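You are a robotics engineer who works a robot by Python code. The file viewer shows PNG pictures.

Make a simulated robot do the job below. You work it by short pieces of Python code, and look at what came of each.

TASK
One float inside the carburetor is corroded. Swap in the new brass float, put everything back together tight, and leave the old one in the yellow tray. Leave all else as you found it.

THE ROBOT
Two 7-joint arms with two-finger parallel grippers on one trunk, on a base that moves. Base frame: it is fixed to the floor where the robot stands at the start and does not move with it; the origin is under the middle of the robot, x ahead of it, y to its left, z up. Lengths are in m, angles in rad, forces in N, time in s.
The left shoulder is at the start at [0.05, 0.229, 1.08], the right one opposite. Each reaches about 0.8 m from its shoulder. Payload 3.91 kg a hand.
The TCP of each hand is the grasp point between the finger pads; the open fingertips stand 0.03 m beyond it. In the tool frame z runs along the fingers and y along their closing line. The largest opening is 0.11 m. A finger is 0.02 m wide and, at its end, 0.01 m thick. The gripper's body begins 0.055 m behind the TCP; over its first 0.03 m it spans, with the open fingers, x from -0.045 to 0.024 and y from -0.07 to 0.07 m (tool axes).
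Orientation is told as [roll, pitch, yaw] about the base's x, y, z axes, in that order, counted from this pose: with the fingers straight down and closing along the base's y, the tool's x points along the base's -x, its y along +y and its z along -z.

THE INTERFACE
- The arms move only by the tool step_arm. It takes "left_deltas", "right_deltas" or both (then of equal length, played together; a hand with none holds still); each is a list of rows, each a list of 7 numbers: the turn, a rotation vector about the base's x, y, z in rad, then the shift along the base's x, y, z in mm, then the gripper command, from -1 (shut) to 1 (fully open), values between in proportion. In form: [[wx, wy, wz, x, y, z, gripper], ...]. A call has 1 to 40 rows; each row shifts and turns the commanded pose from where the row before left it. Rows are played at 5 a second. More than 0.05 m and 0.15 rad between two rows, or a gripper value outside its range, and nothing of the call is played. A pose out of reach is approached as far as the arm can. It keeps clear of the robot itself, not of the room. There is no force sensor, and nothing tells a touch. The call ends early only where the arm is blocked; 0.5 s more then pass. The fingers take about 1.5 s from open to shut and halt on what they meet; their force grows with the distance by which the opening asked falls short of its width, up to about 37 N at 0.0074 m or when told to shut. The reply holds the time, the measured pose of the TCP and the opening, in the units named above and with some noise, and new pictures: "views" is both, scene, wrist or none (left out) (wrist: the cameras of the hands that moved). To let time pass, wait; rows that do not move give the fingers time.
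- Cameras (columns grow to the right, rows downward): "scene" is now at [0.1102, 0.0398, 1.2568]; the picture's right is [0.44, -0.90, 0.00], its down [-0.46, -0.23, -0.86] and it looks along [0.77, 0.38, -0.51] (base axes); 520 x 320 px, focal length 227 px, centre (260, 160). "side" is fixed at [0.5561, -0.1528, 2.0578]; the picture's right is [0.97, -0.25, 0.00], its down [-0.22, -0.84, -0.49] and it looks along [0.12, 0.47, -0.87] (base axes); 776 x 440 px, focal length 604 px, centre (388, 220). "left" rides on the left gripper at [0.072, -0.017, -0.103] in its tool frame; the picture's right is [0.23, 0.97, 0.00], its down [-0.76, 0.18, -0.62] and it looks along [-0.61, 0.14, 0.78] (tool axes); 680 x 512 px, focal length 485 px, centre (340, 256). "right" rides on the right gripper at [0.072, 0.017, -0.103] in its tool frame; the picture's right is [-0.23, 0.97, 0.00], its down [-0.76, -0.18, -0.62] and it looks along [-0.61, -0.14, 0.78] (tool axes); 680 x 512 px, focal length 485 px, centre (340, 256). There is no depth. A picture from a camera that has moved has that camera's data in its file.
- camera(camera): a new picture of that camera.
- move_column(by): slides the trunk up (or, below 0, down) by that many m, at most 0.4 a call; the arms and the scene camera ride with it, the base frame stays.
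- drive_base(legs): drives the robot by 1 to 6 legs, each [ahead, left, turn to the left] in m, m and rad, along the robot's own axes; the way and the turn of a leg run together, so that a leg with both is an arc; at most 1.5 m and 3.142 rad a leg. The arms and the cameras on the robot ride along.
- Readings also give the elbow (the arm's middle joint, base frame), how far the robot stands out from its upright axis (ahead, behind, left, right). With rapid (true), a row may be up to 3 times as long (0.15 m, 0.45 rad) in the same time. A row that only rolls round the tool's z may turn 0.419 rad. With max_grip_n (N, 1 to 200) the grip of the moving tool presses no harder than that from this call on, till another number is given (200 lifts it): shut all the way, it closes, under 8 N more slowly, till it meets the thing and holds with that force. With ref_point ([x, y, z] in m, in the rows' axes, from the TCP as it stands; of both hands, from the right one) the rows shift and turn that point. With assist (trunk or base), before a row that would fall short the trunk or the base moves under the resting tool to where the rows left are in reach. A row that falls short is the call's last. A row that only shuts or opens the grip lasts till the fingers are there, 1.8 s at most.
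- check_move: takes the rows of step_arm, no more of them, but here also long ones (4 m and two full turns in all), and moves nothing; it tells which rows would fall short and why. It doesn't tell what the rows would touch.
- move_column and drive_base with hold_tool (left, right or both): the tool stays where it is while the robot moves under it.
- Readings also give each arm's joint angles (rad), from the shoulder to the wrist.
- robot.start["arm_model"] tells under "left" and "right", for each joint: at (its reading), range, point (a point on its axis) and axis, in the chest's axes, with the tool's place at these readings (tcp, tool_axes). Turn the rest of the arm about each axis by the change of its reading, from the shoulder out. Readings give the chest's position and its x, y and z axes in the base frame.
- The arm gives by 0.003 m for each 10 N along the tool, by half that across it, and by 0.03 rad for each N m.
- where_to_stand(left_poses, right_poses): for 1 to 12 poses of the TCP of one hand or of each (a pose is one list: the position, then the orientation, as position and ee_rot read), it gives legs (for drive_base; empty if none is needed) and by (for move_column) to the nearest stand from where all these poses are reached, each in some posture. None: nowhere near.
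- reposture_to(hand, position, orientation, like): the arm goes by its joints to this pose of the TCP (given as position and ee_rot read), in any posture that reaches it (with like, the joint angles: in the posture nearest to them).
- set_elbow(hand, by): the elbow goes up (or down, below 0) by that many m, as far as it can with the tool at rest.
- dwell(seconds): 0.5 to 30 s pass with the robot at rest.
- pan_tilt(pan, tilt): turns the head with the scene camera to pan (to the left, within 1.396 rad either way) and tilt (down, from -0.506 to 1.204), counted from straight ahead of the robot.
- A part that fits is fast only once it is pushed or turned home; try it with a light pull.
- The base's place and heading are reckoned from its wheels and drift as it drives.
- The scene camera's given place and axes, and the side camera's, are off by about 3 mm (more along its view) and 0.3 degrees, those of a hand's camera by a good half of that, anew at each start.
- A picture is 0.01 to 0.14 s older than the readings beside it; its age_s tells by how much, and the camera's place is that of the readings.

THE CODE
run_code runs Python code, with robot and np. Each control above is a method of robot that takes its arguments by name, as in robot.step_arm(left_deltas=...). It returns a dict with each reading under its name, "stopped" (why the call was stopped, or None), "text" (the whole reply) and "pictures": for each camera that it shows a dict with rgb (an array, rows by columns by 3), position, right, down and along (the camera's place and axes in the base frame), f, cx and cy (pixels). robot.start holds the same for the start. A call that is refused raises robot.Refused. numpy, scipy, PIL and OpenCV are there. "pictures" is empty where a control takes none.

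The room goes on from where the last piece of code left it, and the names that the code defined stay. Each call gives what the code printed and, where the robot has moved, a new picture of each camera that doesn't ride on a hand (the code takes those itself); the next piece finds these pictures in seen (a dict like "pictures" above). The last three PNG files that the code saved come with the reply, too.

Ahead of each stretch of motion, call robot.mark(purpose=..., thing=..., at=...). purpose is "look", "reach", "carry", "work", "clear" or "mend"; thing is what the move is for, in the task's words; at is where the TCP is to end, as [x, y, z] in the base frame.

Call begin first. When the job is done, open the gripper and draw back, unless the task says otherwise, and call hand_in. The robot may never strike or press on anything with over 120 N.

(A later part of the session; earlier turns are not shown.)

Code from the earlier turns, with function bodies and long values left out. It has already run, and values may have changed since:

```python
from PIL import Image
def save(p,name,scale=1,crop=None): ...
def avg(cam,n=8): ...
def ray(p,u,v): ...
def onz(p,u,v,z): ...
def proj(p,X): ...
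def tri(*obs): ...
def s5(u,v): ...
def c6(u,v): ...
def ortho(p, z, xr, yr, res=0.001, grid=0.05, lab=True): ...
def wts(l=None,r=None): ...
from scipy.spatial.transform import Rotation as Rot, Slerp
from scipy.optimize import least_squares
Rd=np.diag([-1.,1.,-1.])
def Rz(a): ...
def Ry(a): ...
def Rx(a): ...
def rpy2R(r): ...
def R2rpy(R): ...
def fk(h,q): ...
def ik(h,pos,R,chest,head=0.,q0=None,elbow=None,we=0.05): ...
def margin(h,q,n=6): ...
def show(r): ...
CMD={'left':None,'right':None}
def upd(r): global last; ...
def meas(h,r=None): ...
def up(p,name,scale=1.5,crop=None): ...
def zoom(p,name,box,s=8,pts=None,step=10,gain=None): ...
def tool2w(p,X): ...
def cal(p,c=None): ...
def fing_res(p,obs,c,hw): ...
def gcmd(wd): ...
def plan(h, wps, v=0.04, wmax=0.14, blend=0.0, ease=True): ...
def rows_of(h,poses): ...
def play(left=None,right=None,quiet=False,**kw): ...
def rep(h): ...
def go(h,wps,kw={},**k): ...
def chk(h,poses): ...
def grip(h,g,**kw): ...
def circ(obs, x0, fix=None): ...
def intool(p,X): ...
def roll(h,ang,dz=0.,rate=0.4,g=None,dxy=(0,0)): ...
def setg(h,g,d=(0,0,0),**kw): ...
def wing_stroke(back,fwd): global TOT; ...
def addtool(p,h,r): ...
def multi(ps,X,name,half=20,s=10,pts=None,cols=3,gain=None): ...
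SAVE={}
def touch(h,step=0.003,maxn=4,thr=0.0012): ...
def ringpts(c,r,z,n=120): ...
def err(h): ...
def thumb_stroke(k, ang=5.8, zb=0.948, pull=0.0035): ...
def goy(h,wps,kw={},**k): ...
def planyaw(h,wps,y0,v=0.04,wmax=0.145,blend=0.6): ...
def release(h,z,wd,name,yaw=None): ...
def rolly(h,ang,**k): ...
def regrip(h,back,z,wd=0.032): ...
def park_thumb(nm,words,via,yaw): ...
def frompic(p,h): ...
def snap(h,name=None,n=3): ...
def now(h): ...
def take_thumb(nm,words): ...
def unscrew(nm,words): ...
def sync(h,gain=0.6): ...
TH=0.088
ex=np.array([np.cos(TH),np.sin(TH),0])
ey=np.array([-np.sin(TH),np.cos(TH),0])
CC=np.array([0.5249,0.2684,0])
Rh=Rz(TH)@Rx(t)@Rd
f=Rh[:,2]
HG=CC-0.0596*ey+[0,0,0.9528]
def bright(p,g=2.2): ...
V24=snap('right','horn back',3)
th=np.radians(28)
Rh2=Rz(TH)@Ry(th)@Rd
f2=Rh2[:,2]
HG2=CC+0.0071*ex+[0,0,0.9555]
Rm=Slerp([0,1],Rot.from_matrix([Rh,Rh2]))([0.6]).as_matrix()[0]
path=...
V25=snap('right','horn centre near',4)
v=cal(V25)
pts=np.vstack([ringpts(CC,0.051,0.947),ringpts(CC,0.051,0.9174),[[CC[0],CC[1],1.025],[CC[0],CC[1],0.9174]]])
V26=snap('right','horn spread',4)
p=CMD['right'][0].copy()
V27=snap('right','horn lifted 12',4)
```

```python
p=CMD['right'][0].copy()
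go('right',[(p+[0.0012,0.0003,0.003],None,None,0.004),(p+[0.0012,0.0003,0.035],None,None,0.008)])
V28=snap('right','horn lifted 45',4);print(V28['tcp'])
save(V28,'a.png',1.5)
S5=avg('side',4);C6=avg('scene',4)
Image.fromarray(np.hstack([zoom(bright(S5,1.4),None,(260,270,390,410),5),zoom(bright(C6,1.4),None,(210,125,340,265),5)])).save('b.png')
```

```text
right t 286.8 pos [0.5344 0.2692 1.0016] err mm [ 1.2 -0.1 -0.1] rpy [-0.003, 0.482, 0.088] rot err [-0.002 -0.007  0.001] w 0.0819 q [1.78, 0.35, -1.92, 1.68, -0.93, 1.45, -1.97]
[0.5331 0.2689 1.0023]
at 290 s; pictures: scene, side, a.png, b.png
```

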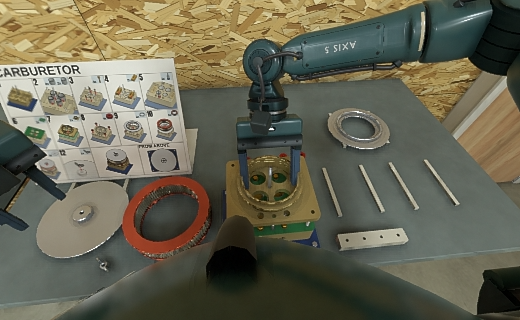

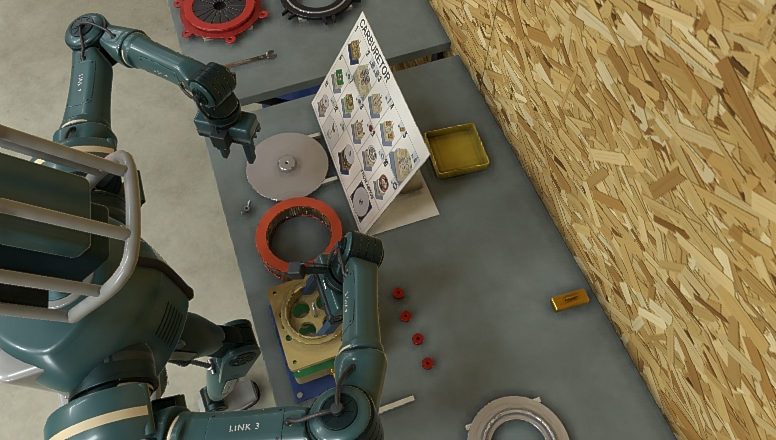

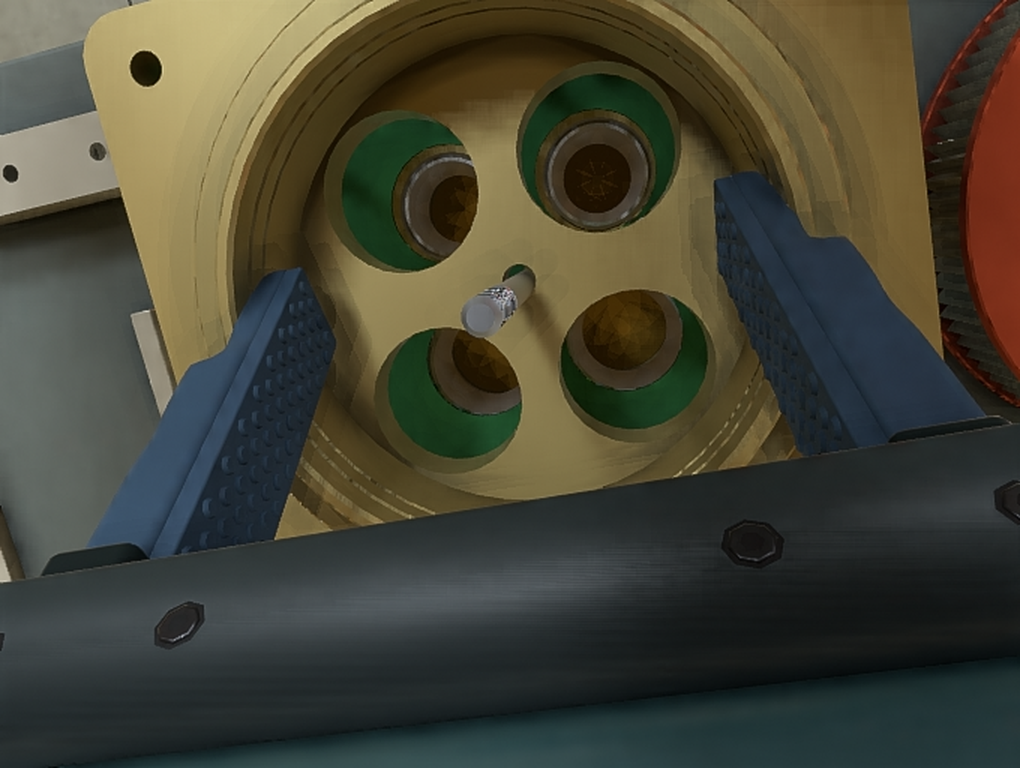

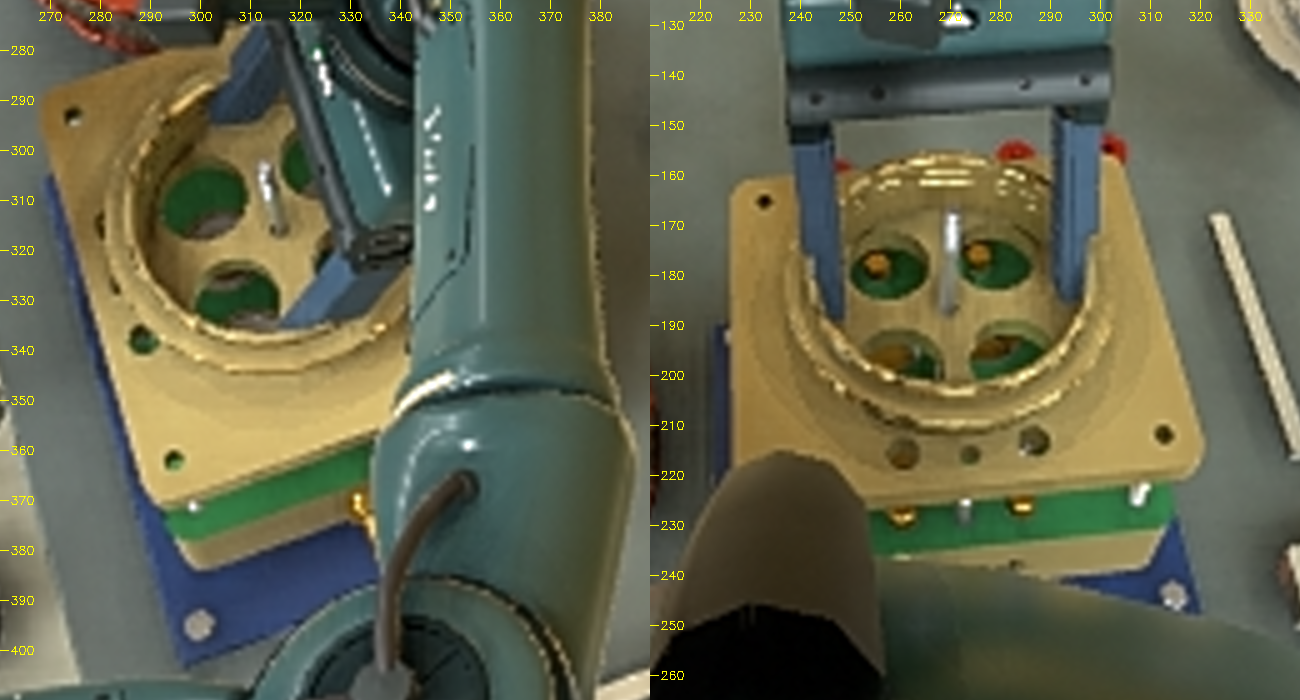

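```python
p=CMD['right'][0].copy()
go('right',[((p[0]+0.0003,p[1],1.087),None,None,0.015)])
V29=snap('right','horn off stud',4);print(V29['tcp']);save(V29,'a.png',1.5)
SAVE['horn_above']=dict(p=CMD['right'][0].copy(),pic=V29)
HP=np.array([0.617,0.042])
path=plan('right',[((p[0]+0.003,p[1]-0.01,1.10),None,None,0.015),((0.60,0.07,1.09),None),((*HP,1.02),None),((*HP,0.90),None),((*HP,0.8785),None,None,0.006)],v=0.028,blend=0.8)
print(len(path),chk('right',path))
play(right=path)
print(touch('right'));rep('right')
V30=snap('right','horn down',3);save(V30,'b.png',1.5)
```

```text
!! clock: 293.8
left_position: [0.4433, 0.62, 1.0576]
left_ee_rot: [-0.001, -0.001, -2.083]
left_width: 0.0459
left_joint angles: [1.635, 1.459, -1.435, 2.379, -1.419, 1.702, 1.904]
left_elbow: [0.2266, 0.8323, 1.2062]
right_position: [0.5316, 0.2688, 1.0421]
right_ee_rot: [-0.003, 0.475, 0.087]
right_width: 0.0787
right_joint angles: [1.841, 0.37, -1.864, 1.705, -0.892, 1.513, -1.934]
right_elbow: [0.5361, -0.0043, 1.2709]
right joints allow a turn about the tool's z of: [5.411, -1.222]
trunk travel left (down, up): [-0.418, 0.085]
robot x, y, heading: [0.1696, 0.2874, 0.082]
stands out: [0.498, 0.295, 0.597, 0.386]
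chest position: [0.1736, 0.288, 1.2009]
chest axes: [[0.9964, 0.0849, -0.0023], [-0.0849, 0.9964, 0.0001], [0.0023, 0.0001, 1.0]]
head pan, tilt: [-0.099, 0.88]
stopped in row 7 (right hand): the arm was blocked; the commanded pose is now the measured one
Traceback (most recent call last):
  File "code74", line 3, in <module>
    go('right',[((p[0]+0.0003,p[1],1.087),None,None,0.015)])
    ~~^^^^^^^^^^^^^^^^^^^^^^^^^^^^^^^^^^^^^^^^^^^^^^^^^^^^^^
  File "code13", line 65, in go
    def go(h,wps,kw={},**k): return play(**{h:plan(h,wps,**k)},**kw)
                                    ~~~~^^^^^^^^^^^^^^^^^^^^^^^^^^^^
  File "code13", line 58, in play
    print('!!',r['text']);raise RuntimeError('stopped')
                          ^^^^^^^^^^^^^^^^^^^^^^^^^^^^^
RuntimeError: stopped
at 294 s; pictures: scene, side
```

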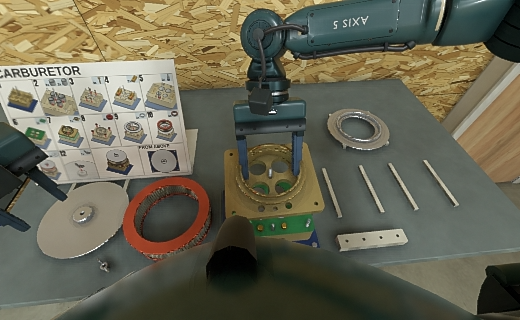

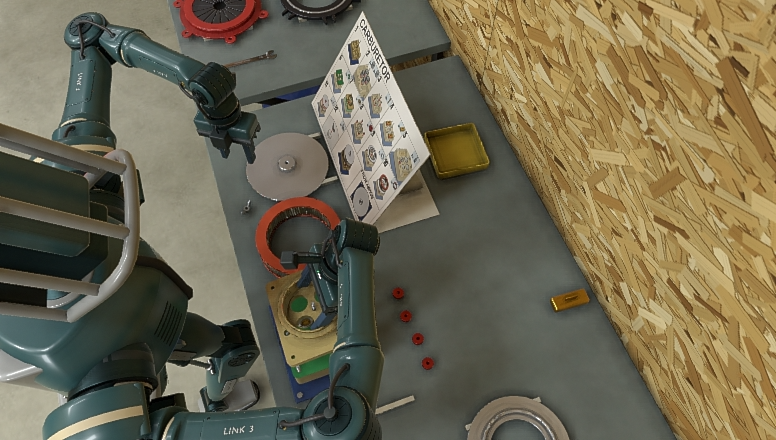

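```python
V29=snap('right','horn blocked',4);print(V29['tcp'],R2rpy(V29['R']));save(V29,'a.png',1.5)
Image.fromarray(np.hstack([zoom(V,None,(290,140,390,240),7) for V in (V28,V29)])).save('b.png')
C7=avg('scene',4);zoom(bright(C7,1.4),'c.png',(210,110,340,250),7)
```

```text
[0.5294 0.2687 1.043 ] [-0.0056  0.4751  0.0851]
at 294 s; pictures: a.png, b.png, c.png
```

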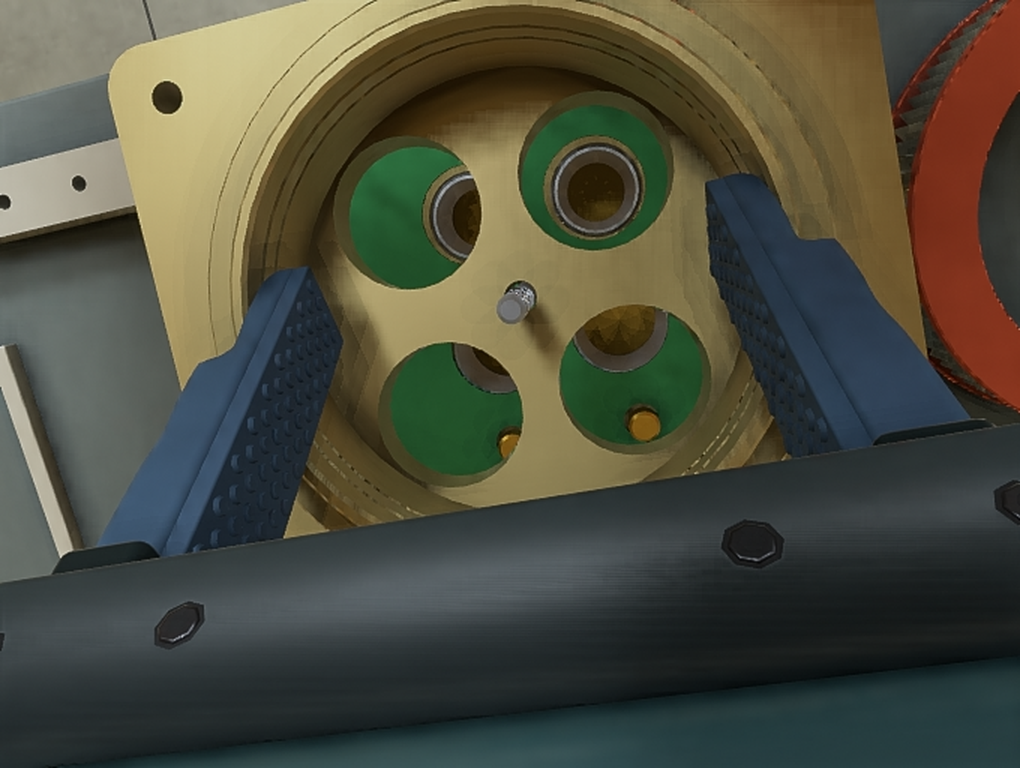

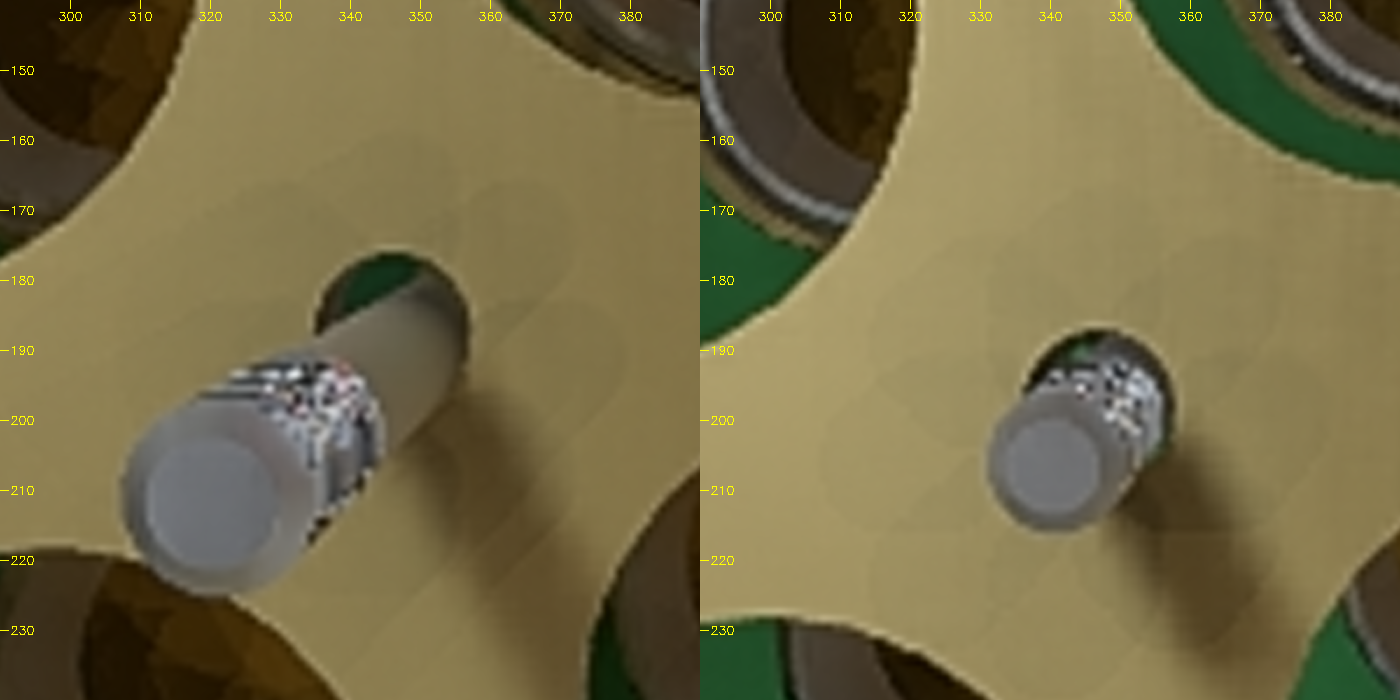

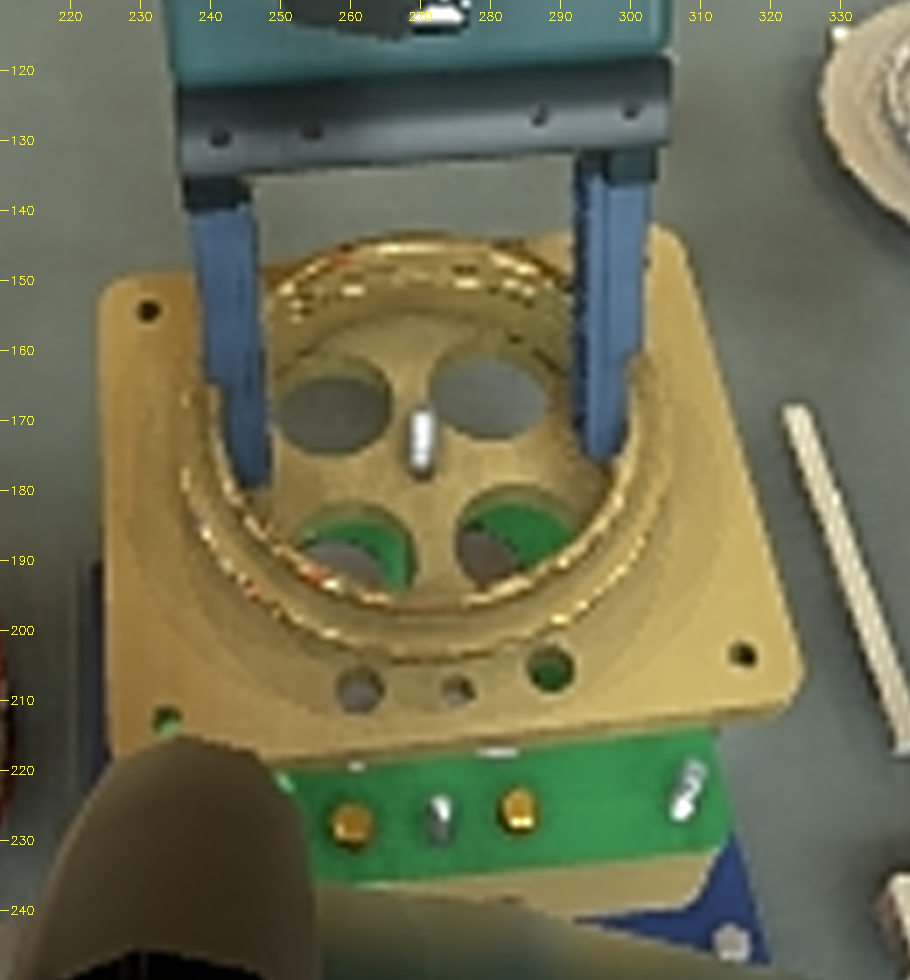

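```python
from scipy.ndimage import map_coordinates, gaussian_filter
def edges(p,X,nrm,half=4,chan=None,sign=0,minstr=3):
    # X: 3D points, nrm: 3D points slightly outward. returns subpixel edge places
    a=np.asarray(p['rgb'],float);a=a if chan is None else a@np.array(chan)
    uv=proj(p,X);d=proj(p,nrm)-uv;d/=np.linalg.norm(d,axis=1)[:,None]
    s=np.arange(-half,half+0.01,0.25);out=[]
    for (u,v),dd in zip(uv,d):
        if not(half+1<u<679-half and half+1<v<511-half): out.append((np.nan,np.nan));continue
        co=[v+s*dd[1]-0.5,u+s*dd[0]-0.5]
        if a.ndim==3:
            g=np.sqrt(sum(gaussian_filter(map_coordinates(a[...,c],co,order=1),2,order=1)**2 for c in range(3)))
        else:
            g=gaussian_filter(map_coordinates(a,co,order=1),2,order=1);g=np.abs(g) if sign==0 else g*sign
        i=g.argmax()
        out.append((u+s[i]*dd[0],v+s[i]*dd[1]) if 0<i<len(s)-1 and g[i]*4>minstr else (np.nan,np.nan))
    return np.array(out)
Rc=Rz(TH)
v=cal(V26)
H26={'NRb':[(216,126),(270,74.5),(319.5,128),(276,181.5),(232,87)],'NLb':[(344.5,97),(400,41),(454,96),(400,154)],'FRb':[(250,265),(303,314),(347.5,268),(262,296)],'FLb':[(373.5,243),(424,193),(477,244),(426,295)],
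     'ctr':[(335,187),(345.5,176),(357,187)],'NRs':[(97.5,33.8),(108,45),(98,57.5)]}
HM={}
for k,uv in H26.items():
    X=np.mean([onz(v,*q,0.9174) for q in uv],0)
    c,e=circ([(v,uv)],(X[0],X[1],0.9174,0.01),fix=[2]);HM[k]=(Rc.T@(c[:3]-CC-[0,0,0.9174]),c[3]);print(k,HM[k][0]*1000,c[3]*1000,e)
zoom(V29,'a.png',(200,40,500,340),4.4,step=20)
```

```text
NRb [-25.6533 -22.9972   0.    ] 17.368828457206874 0.146
NLb [-25.9123  20.839    0.    ] 17.201816566183904 0.039
FRb [ 21.605  -22.7974   0.    ] 17.136181584665223 0.0
FLb [21.9945 20.9825  0.    ] 17.168921012162954 0.113
ctr [-1.9244 -1.0949  0.    ] 3.66721084266089 0.0
NRs [-63.5667 -72.9465   0.    ] 3.688937486022191 0.0
at 294 s; pictures: a.png
```

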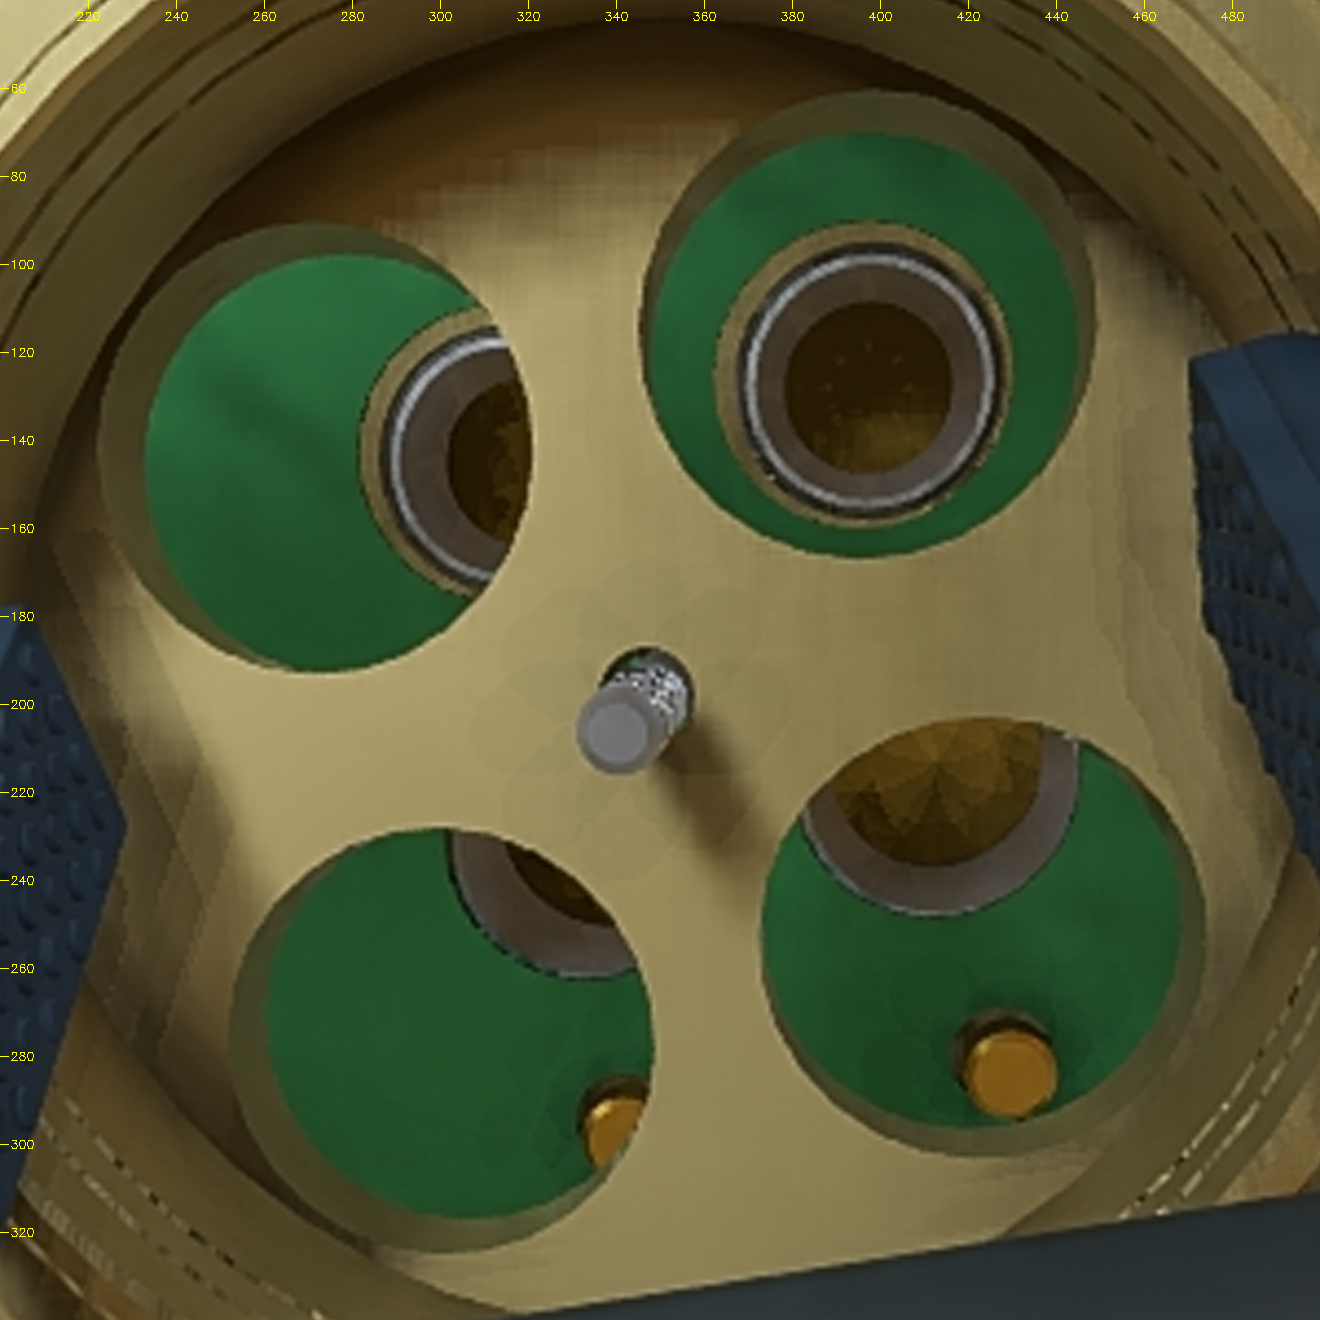

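```python
c0=np.mean([HM[k][0] for k in('NRb','NLb','FRb','FLb')],0)
HMOD={k:(HM[k][0]-c0,HM[k][1]) for k in HM}
def fitplane(p,obs,mod,x0,prior=None):
    # pose x=(centre xyz, rotvec) of a flat part; obs: name->pixels on circles of mod
    def f(x):
        R=Rot.from_rotvec(x[3:]).as_matrix()@Rc;o=[]
        for k,uv in obs.items():
            c,r=mod[k];cw=x[:3]+R@c
            for u,vv in uv:
                a,d=ray(p,u,vv);X=a+d*((cw-a)@R[:,2])/(d@R[:,2]);o.append((np.linalg.norm(X-cw)-r)*1000)
        if prior: o+=list(x[3:5]/prior*0.1)
        return np.array(o)
    s=least_squares(f,x0,x_scale=[1e-3]*3+[1e-2]*3,loss='soft_l1',f_scale=0.2)
    return s.x,round(float(np.sqrt(np.mean(s.fun**2))),3)
H29={'NRb':[(222.7,137),(270,90.5),(321,138),(274,193),(303,103)],'NLb':[(345.3,113),(399,60.5),(449,113),(396,166.7)],'FRb':[(252.3,274),(302,324.3),(348.6,277),(300,228)],'FLb':[(373,251),(424,202.7),(474,252),(425,303)],
     'ctr':[(336.2,197),(346.8,186.8),(357.7,198)],'NRs':[(111.5,54.3),(121.7,65),(111.5,76.3),(101.3,65)]}
for V,H in((V26,H26),(V29,H29)):
    x,e=fitplane(cal(V),H,HMOD,np.r_[CC[:2],V['tcp'][2]-0.04,0,0,0]);print(x,e,'in tool',intool(V,x[:3]),'tcp-centre',V['tcp']-x[:3])
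v=cal(V29)
for z in(1.0,1.005,1.01,1.025):print(z,onz(v,340.3,207,z))
```

```text
[ 0.523   0.2672  0.9174 -0.0019 -0.0016  0.0001] 0.084 in tool [-0.0093 -0.      0.0404] tcp-centre [0.0106 0.001  0.0401]
[ 0.5232  0.2669  0.9978 -0.0286 -0.1046  0.0071] 0.124 in tool [-0.0151 -0.001   0.0431] tcp-centre [0.0062 0.0018 0.0452]
1.0 [0.526  0.2645 1.    ]
1.005 [0.5255 0.2651 1.005 ]
1.01 [0.5251 0.2657 1.01  ]
1.025 [0.5236 0.2675 1.025 ]
at 294 s; pictures: none, as the robot has not moved
```

```python
pm,Rm_=meas('right')
CMD['right']=[pm.copy(),Rm_.copy(),1.0]
piv=np.array([0.5238,0.2667,0.992])+(pm-V29['tcp'])
Q=Rot.from_rotvec([0.0286,0.1046,-0.007]).as_matrix()
p2=piv+Q@(pm-piv)+[0,0.0005,0]
robot.mark(purpose='mend',thing='top cover (air horn)',at=p2.tolist())
go('right',[(p2,Q@Rm_,1.0)],wmax=0.035)
V30=snap('right','horn levelled',4)
def horn_auto(V,x0,names=('NRb','NLb','FRb','FLb','NRs'),its=(6,3,2)):
    p=cal(V);x=np.array(x0,float)
    for half in its:
        R=Rot.from_rotvec(x[3:]).as_matrix()@Rc;obs={}
        for k in names:
            c,r=HMOD[k];X=ringpts(c,r,0,36);X2=ringpts(c,r+0.001,0,36)
            uv=edges(p,X@R.T+x[:3],X2@R.T+x[:3],half,chan=[1,0,0],sign=1);obs[k]=uv[np.isfinite(uv[:,0])]
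        x,e=fitplane(p,obs,HMOD,x)
    return x,e,obs
x29,_=fitplane(cal(V29),H29,HMOD,np.r_[CC[:2],1.0,0,0,0])
def carrypose(x,Va,Vb):
    T=Vb['R']@Va['R'].T
    return np.r_[Vb['tcp']+T@(x[:3]-Va['tcp']),(Rot.from_matrix(T)*Rot.from_rotvec(x[3:])).as_rotvec()]
for V,x0 in((V26,np.r_[0.523,0.2672,0.9174,0,0,0]),(V29,x29),(V30,carrypose(x29,V29,V30))):
    x,e,obs=horn_auto(V,x0);print(x,e,intool(V,x[:3]))
zoom(V30,'a.png',(60,20,500,340),3,np.vstack(list(obs.values())),step=20);zoom(V30,'b.png',(315,165,380,230),12)
```

```text
right t 295.1 pos [0.5361 0.2671 1.0414] err mm [-0.8 -0.7  0.1] rpy [0.037, 0.577, 0.099] rot err [-0.004  0.    -0.001] w 0.079 q [1.79, 0.37, -1.85, 1.62, -0.83, 1.57, -2.0]
[ 0.523   0.2672  0.9181 -0.0136 -0.0341  0.0016] 0.234 [-0.009  -0.      0.0398]
[ 0.5233  0.2669  0.9979 -0.0258 -0.1014  0.0058] 0.169 [-0.0151 -0.0011  0.043 ]
[ 0.5253  0.2661  0.9974 -0.0047 -0.0063 -0.0022] 0.178 [-0.015  -0.0011  0.0429]
at 296 s; pictures: scene, side, a.png, b.png
```

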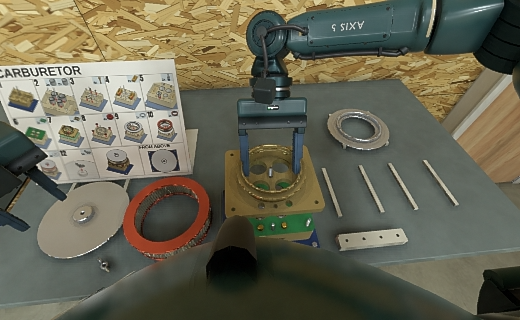

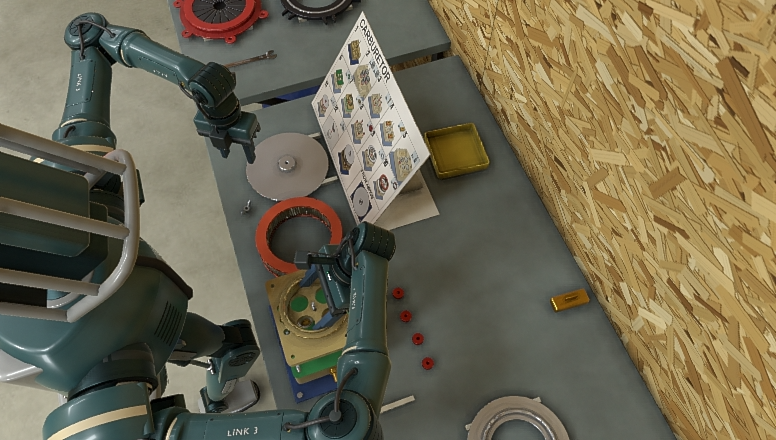

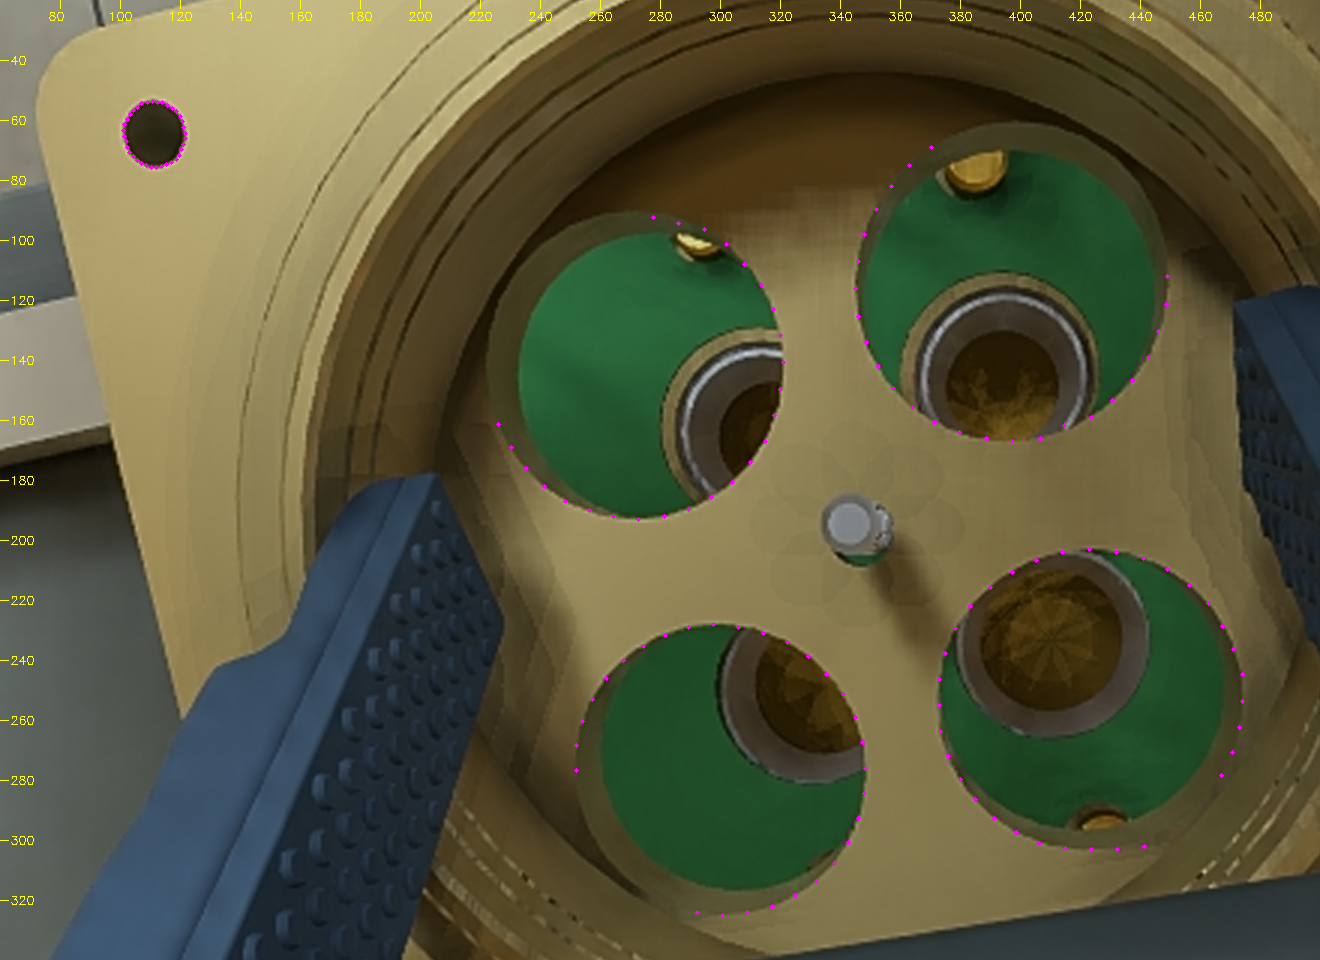

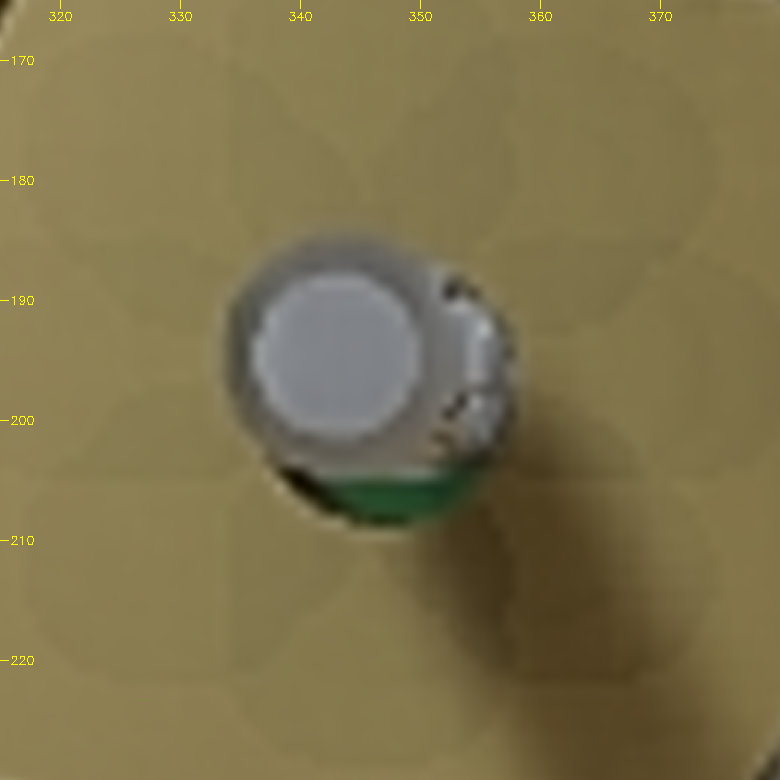

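```python
def blob(p,u,v,r=12,fn=None):
    # centre of the stud's flat end: fit a circle to the strongest ring edge
    a=np.asarray(p['rgb'],float);return a
def studoff(V,uv,hole=(346.9,197.7),zt=1.025,zp=None):
    v=cal(V);zp=V['tcp'][2]-0.0442 if zp is None else zp
    return (onz(v,*uv,zt)-onz(v,*hole,zp))[:2]*1000
print(V30['tcp'],studoff(V30,(343,194.6),zp=x[2]),onz(cal(V30),343,194.6,1.025),onz(cal(V30),346.9,197.7,x[2]))
v=cal(V30);X=onz(v,343,194.6,1.025);d=np.linalg.norm(X-v['position']);print('thread dia',2*9.9*d/485*1000,'flat',2*7.1*d/485*1000)
v=cal(V28);print('shank dia',np.linalg.norm(onz(v,336.5,187.5,0.98)-onz(v,348.5,202,0.98))*1000)
```

```text
[0.536  0.2667 1.0416] [-0.3303  1.1565] [0.525  0.2673 1.025 ] [0.5253 0.2661 0.9974]
thread dia 5.720950865414043 flat 4.10290415600401
shank dia 5.555751176029245
at 296 s; pictures: none, as the robot has not moved
```

```python
play(right=setg('right',1.0,(-0.0003,0.001,0.002)))
V31=snap('right','horn centring',4);zoom(V31,'b.png',(315,165,380,230),12);print(V31['tcp'])
```

```text
right t 298.8 pos [0.5355 0.2677 1.0446] err mm [-1.1 -1.1  1.3] rpy [0.034, 0.574, 0.1] rot err [-0.006 -0.003  0.002] w 0.079 q [1.79, 0.37, -1.84, 1.62, -0.83, 1.57, -2.0]
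[0.5345 0.267  1.0429]
at 300 s; pictures: scene, side, b.png
```

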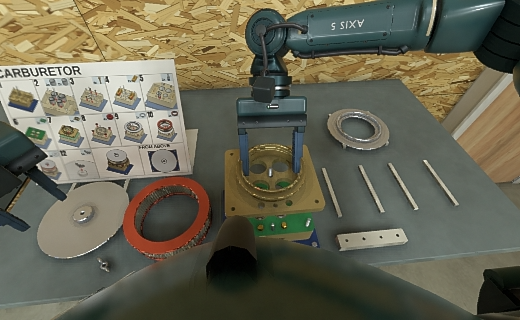

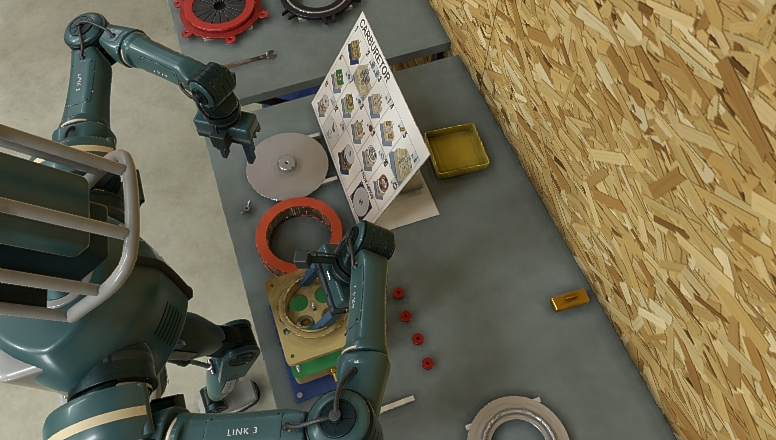

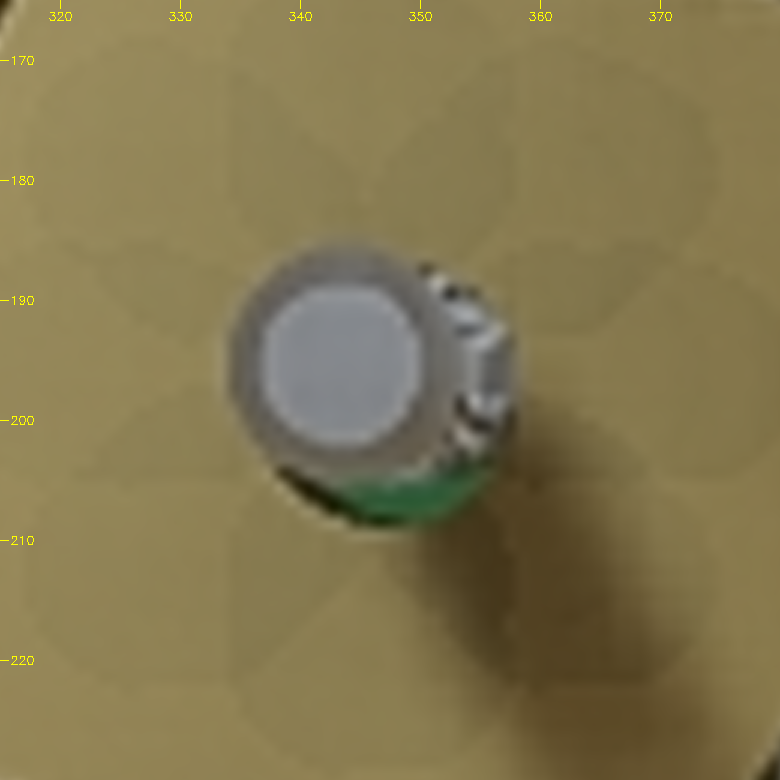

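```python
print(studoff(V31,(343.4,195.4)))
play(right=setg('right',1.0,(-0.0005,0.001,0.0005)))
V32=snap('right','horn centring',4);zoom(V32,'b.png',(315,165,380,230),12);print(V32['tcp'])
```

```text
[-0.1667  1.1828]
right t 302.5 pos [0.534  0.2708 1.0454] err mm [-2.1  1.   1.6] rpy [0.032, 0.574, 0.1] rot err [-0.008 -0.003  0.003] w 0.079 q [1.79, 0.37, -1.84, 1.62, -0.83, 1.57, -1.99]
[0.534  0.27   1.0454]
at 304 s; pictures: scene, side, b.png
```

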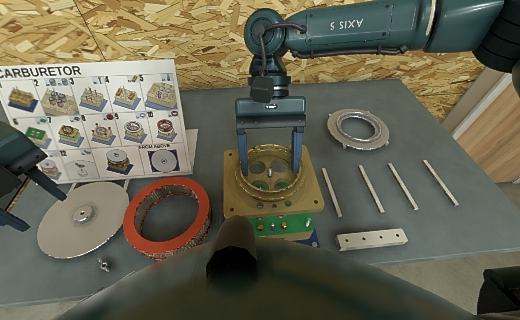

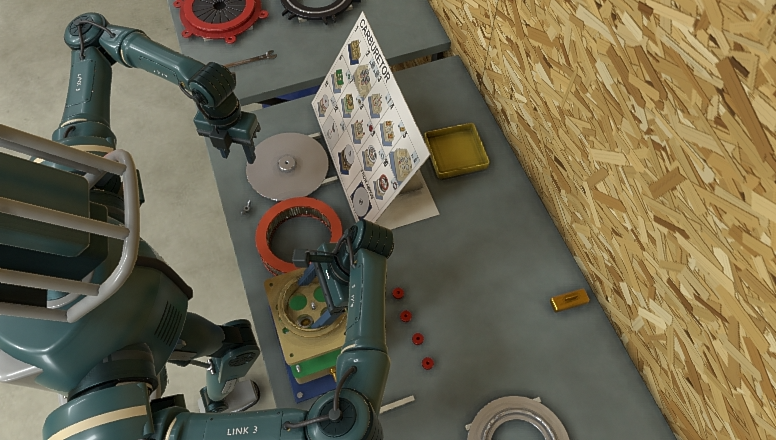

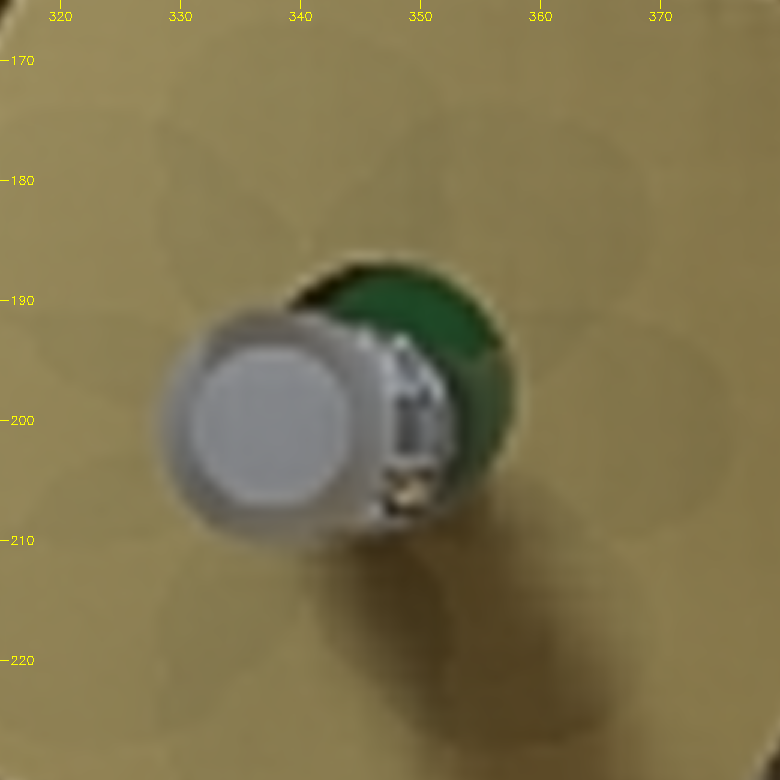

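```python
p,R,_=CMD['right']
d=np.array([0.0004,-0.0006,0])
play(right=[[p+d,R,1.0],[p+d+[0,0,0.002],R,1.0],[p+d+[0,0,0.0045],R,1.0],[p+d+[0,0,0.007],R,1.0]])
V33=snap('right','horn centring',4);zoom(V33,'b.png',(315,165,380,230),12);print(V33['tcp'])
```

```text
right t 306.5 pos [0.5353 0.2682 1.0479] err mm [-1.2 -1.  -2.9] rpy [0.028, 0.577, 0.097] rot err [-0.011 -0.001  0.002] w 0.079 q [1.81, 0.37, -1.86, 1.62, -0.81, 1.57, -2.0]
[0.5342 0.2678 1.0477]
at 308 s; pictures: scene, side, b.png
```

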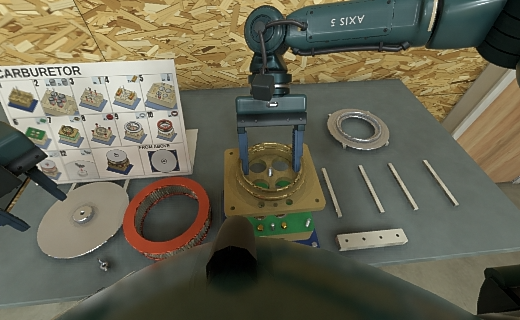

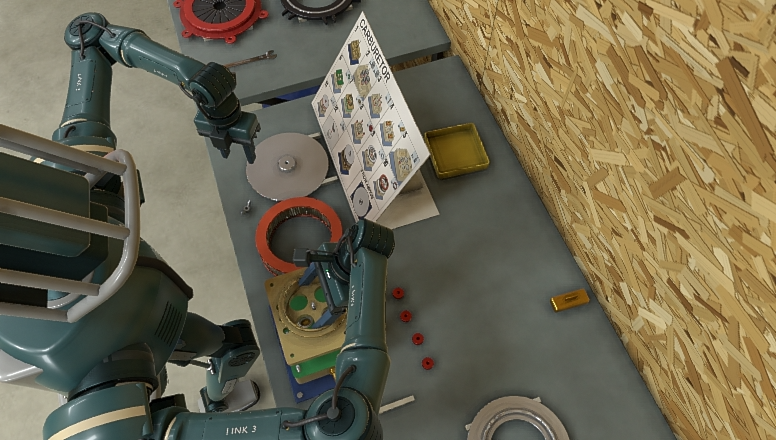

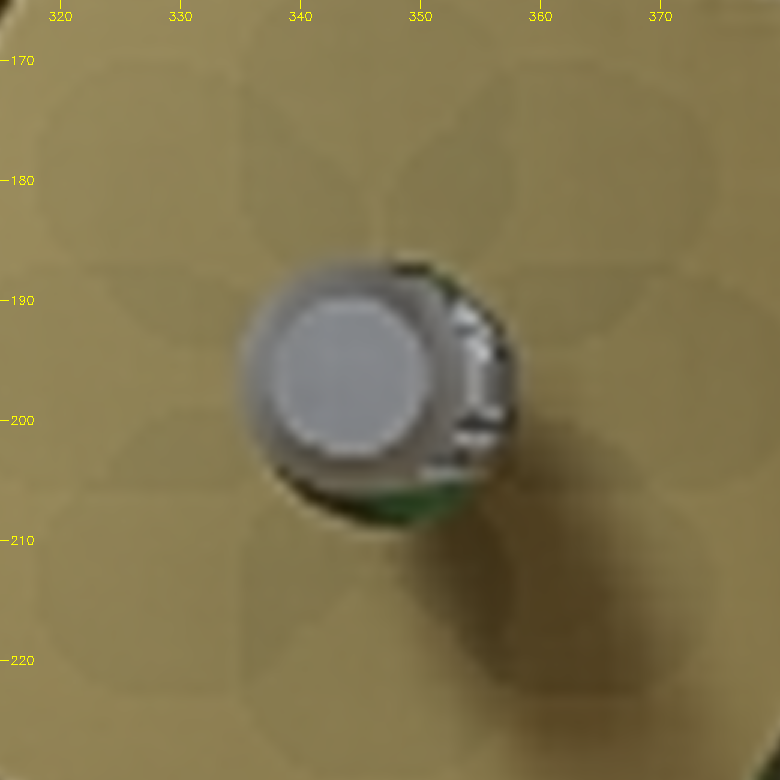

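```python
print(studoff(V33,(344.2,196.4)))
play(right=setg('right',1.0,(0.0,0.0011,-0.001)))
V34=snap('right','horn centring',4);zoom(V34,'b.png',(315,165,380,230),12);print(V34['tcp'])
```

```text
[-0.028   1.0593]
right t 310.2 pos [0.536  0.2709 1.0519] err mm [-0.5  0.6  2.1] rpy [0.03, 0.571, 0.098] rot err [-0.009 -0.006  0.002] w 0.079 q [1.82, 0.36, -1.85, 1.62, -0.81, 1.58, -2.0]
[0.5348 0.27   1.0498]
at 311 s; pictures: scene, side, b.png
```

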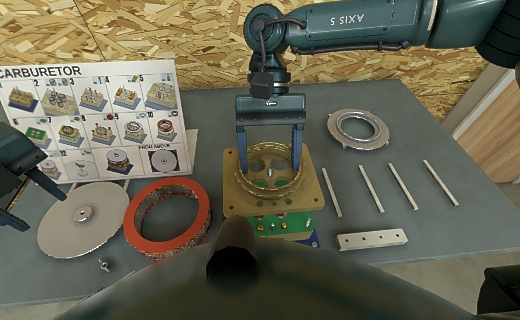

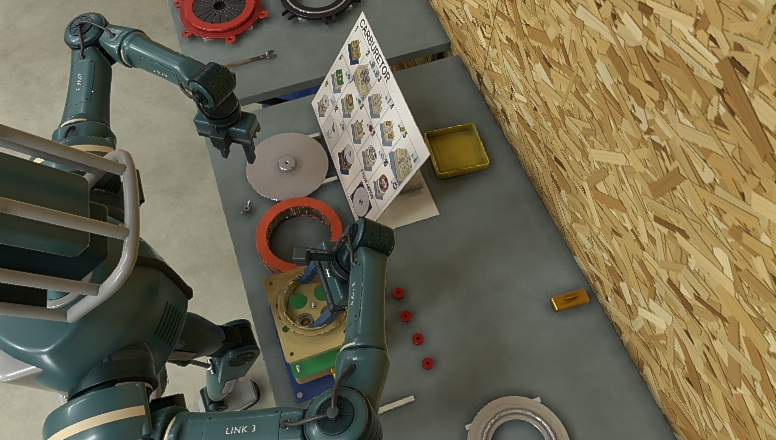

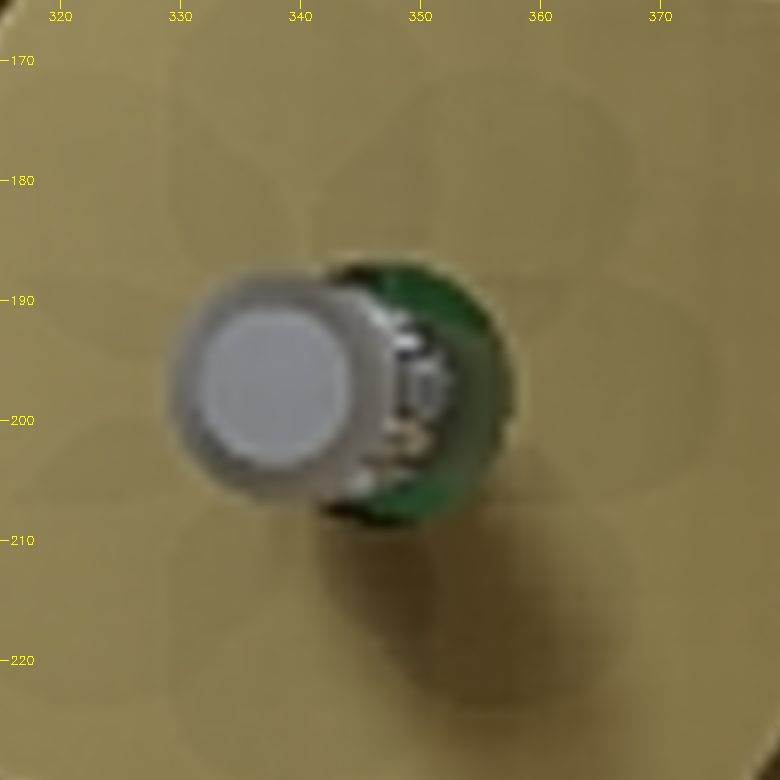

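```python
p,R,_=CMD['right']
play(right=[[p+[0,0,0.002],R,1.0],[p+[0,0,0.004],R,1.0],[p+[0,0,0.006],R,1.0]])
V35=snap('right','horn centring',4);zoom(V35,'b.png',(315,165,380,230),12);print(V35['tcp'])
```

```text
right t 314.4 pos [0.5349 0.2692 1.0569] err mm [-1.6 -1.1  1.1] rpy [0.03, 0.574, 0.1] rot err [-0.009 -0.003  0.004] w 0.0791 q [1.82, 0.37, -1.84, 1.62, -0.8, 1.58, -2.0]
[0.5353 0.2684 1.0571]
at 315 s; pictures: scene, side, b.png
```

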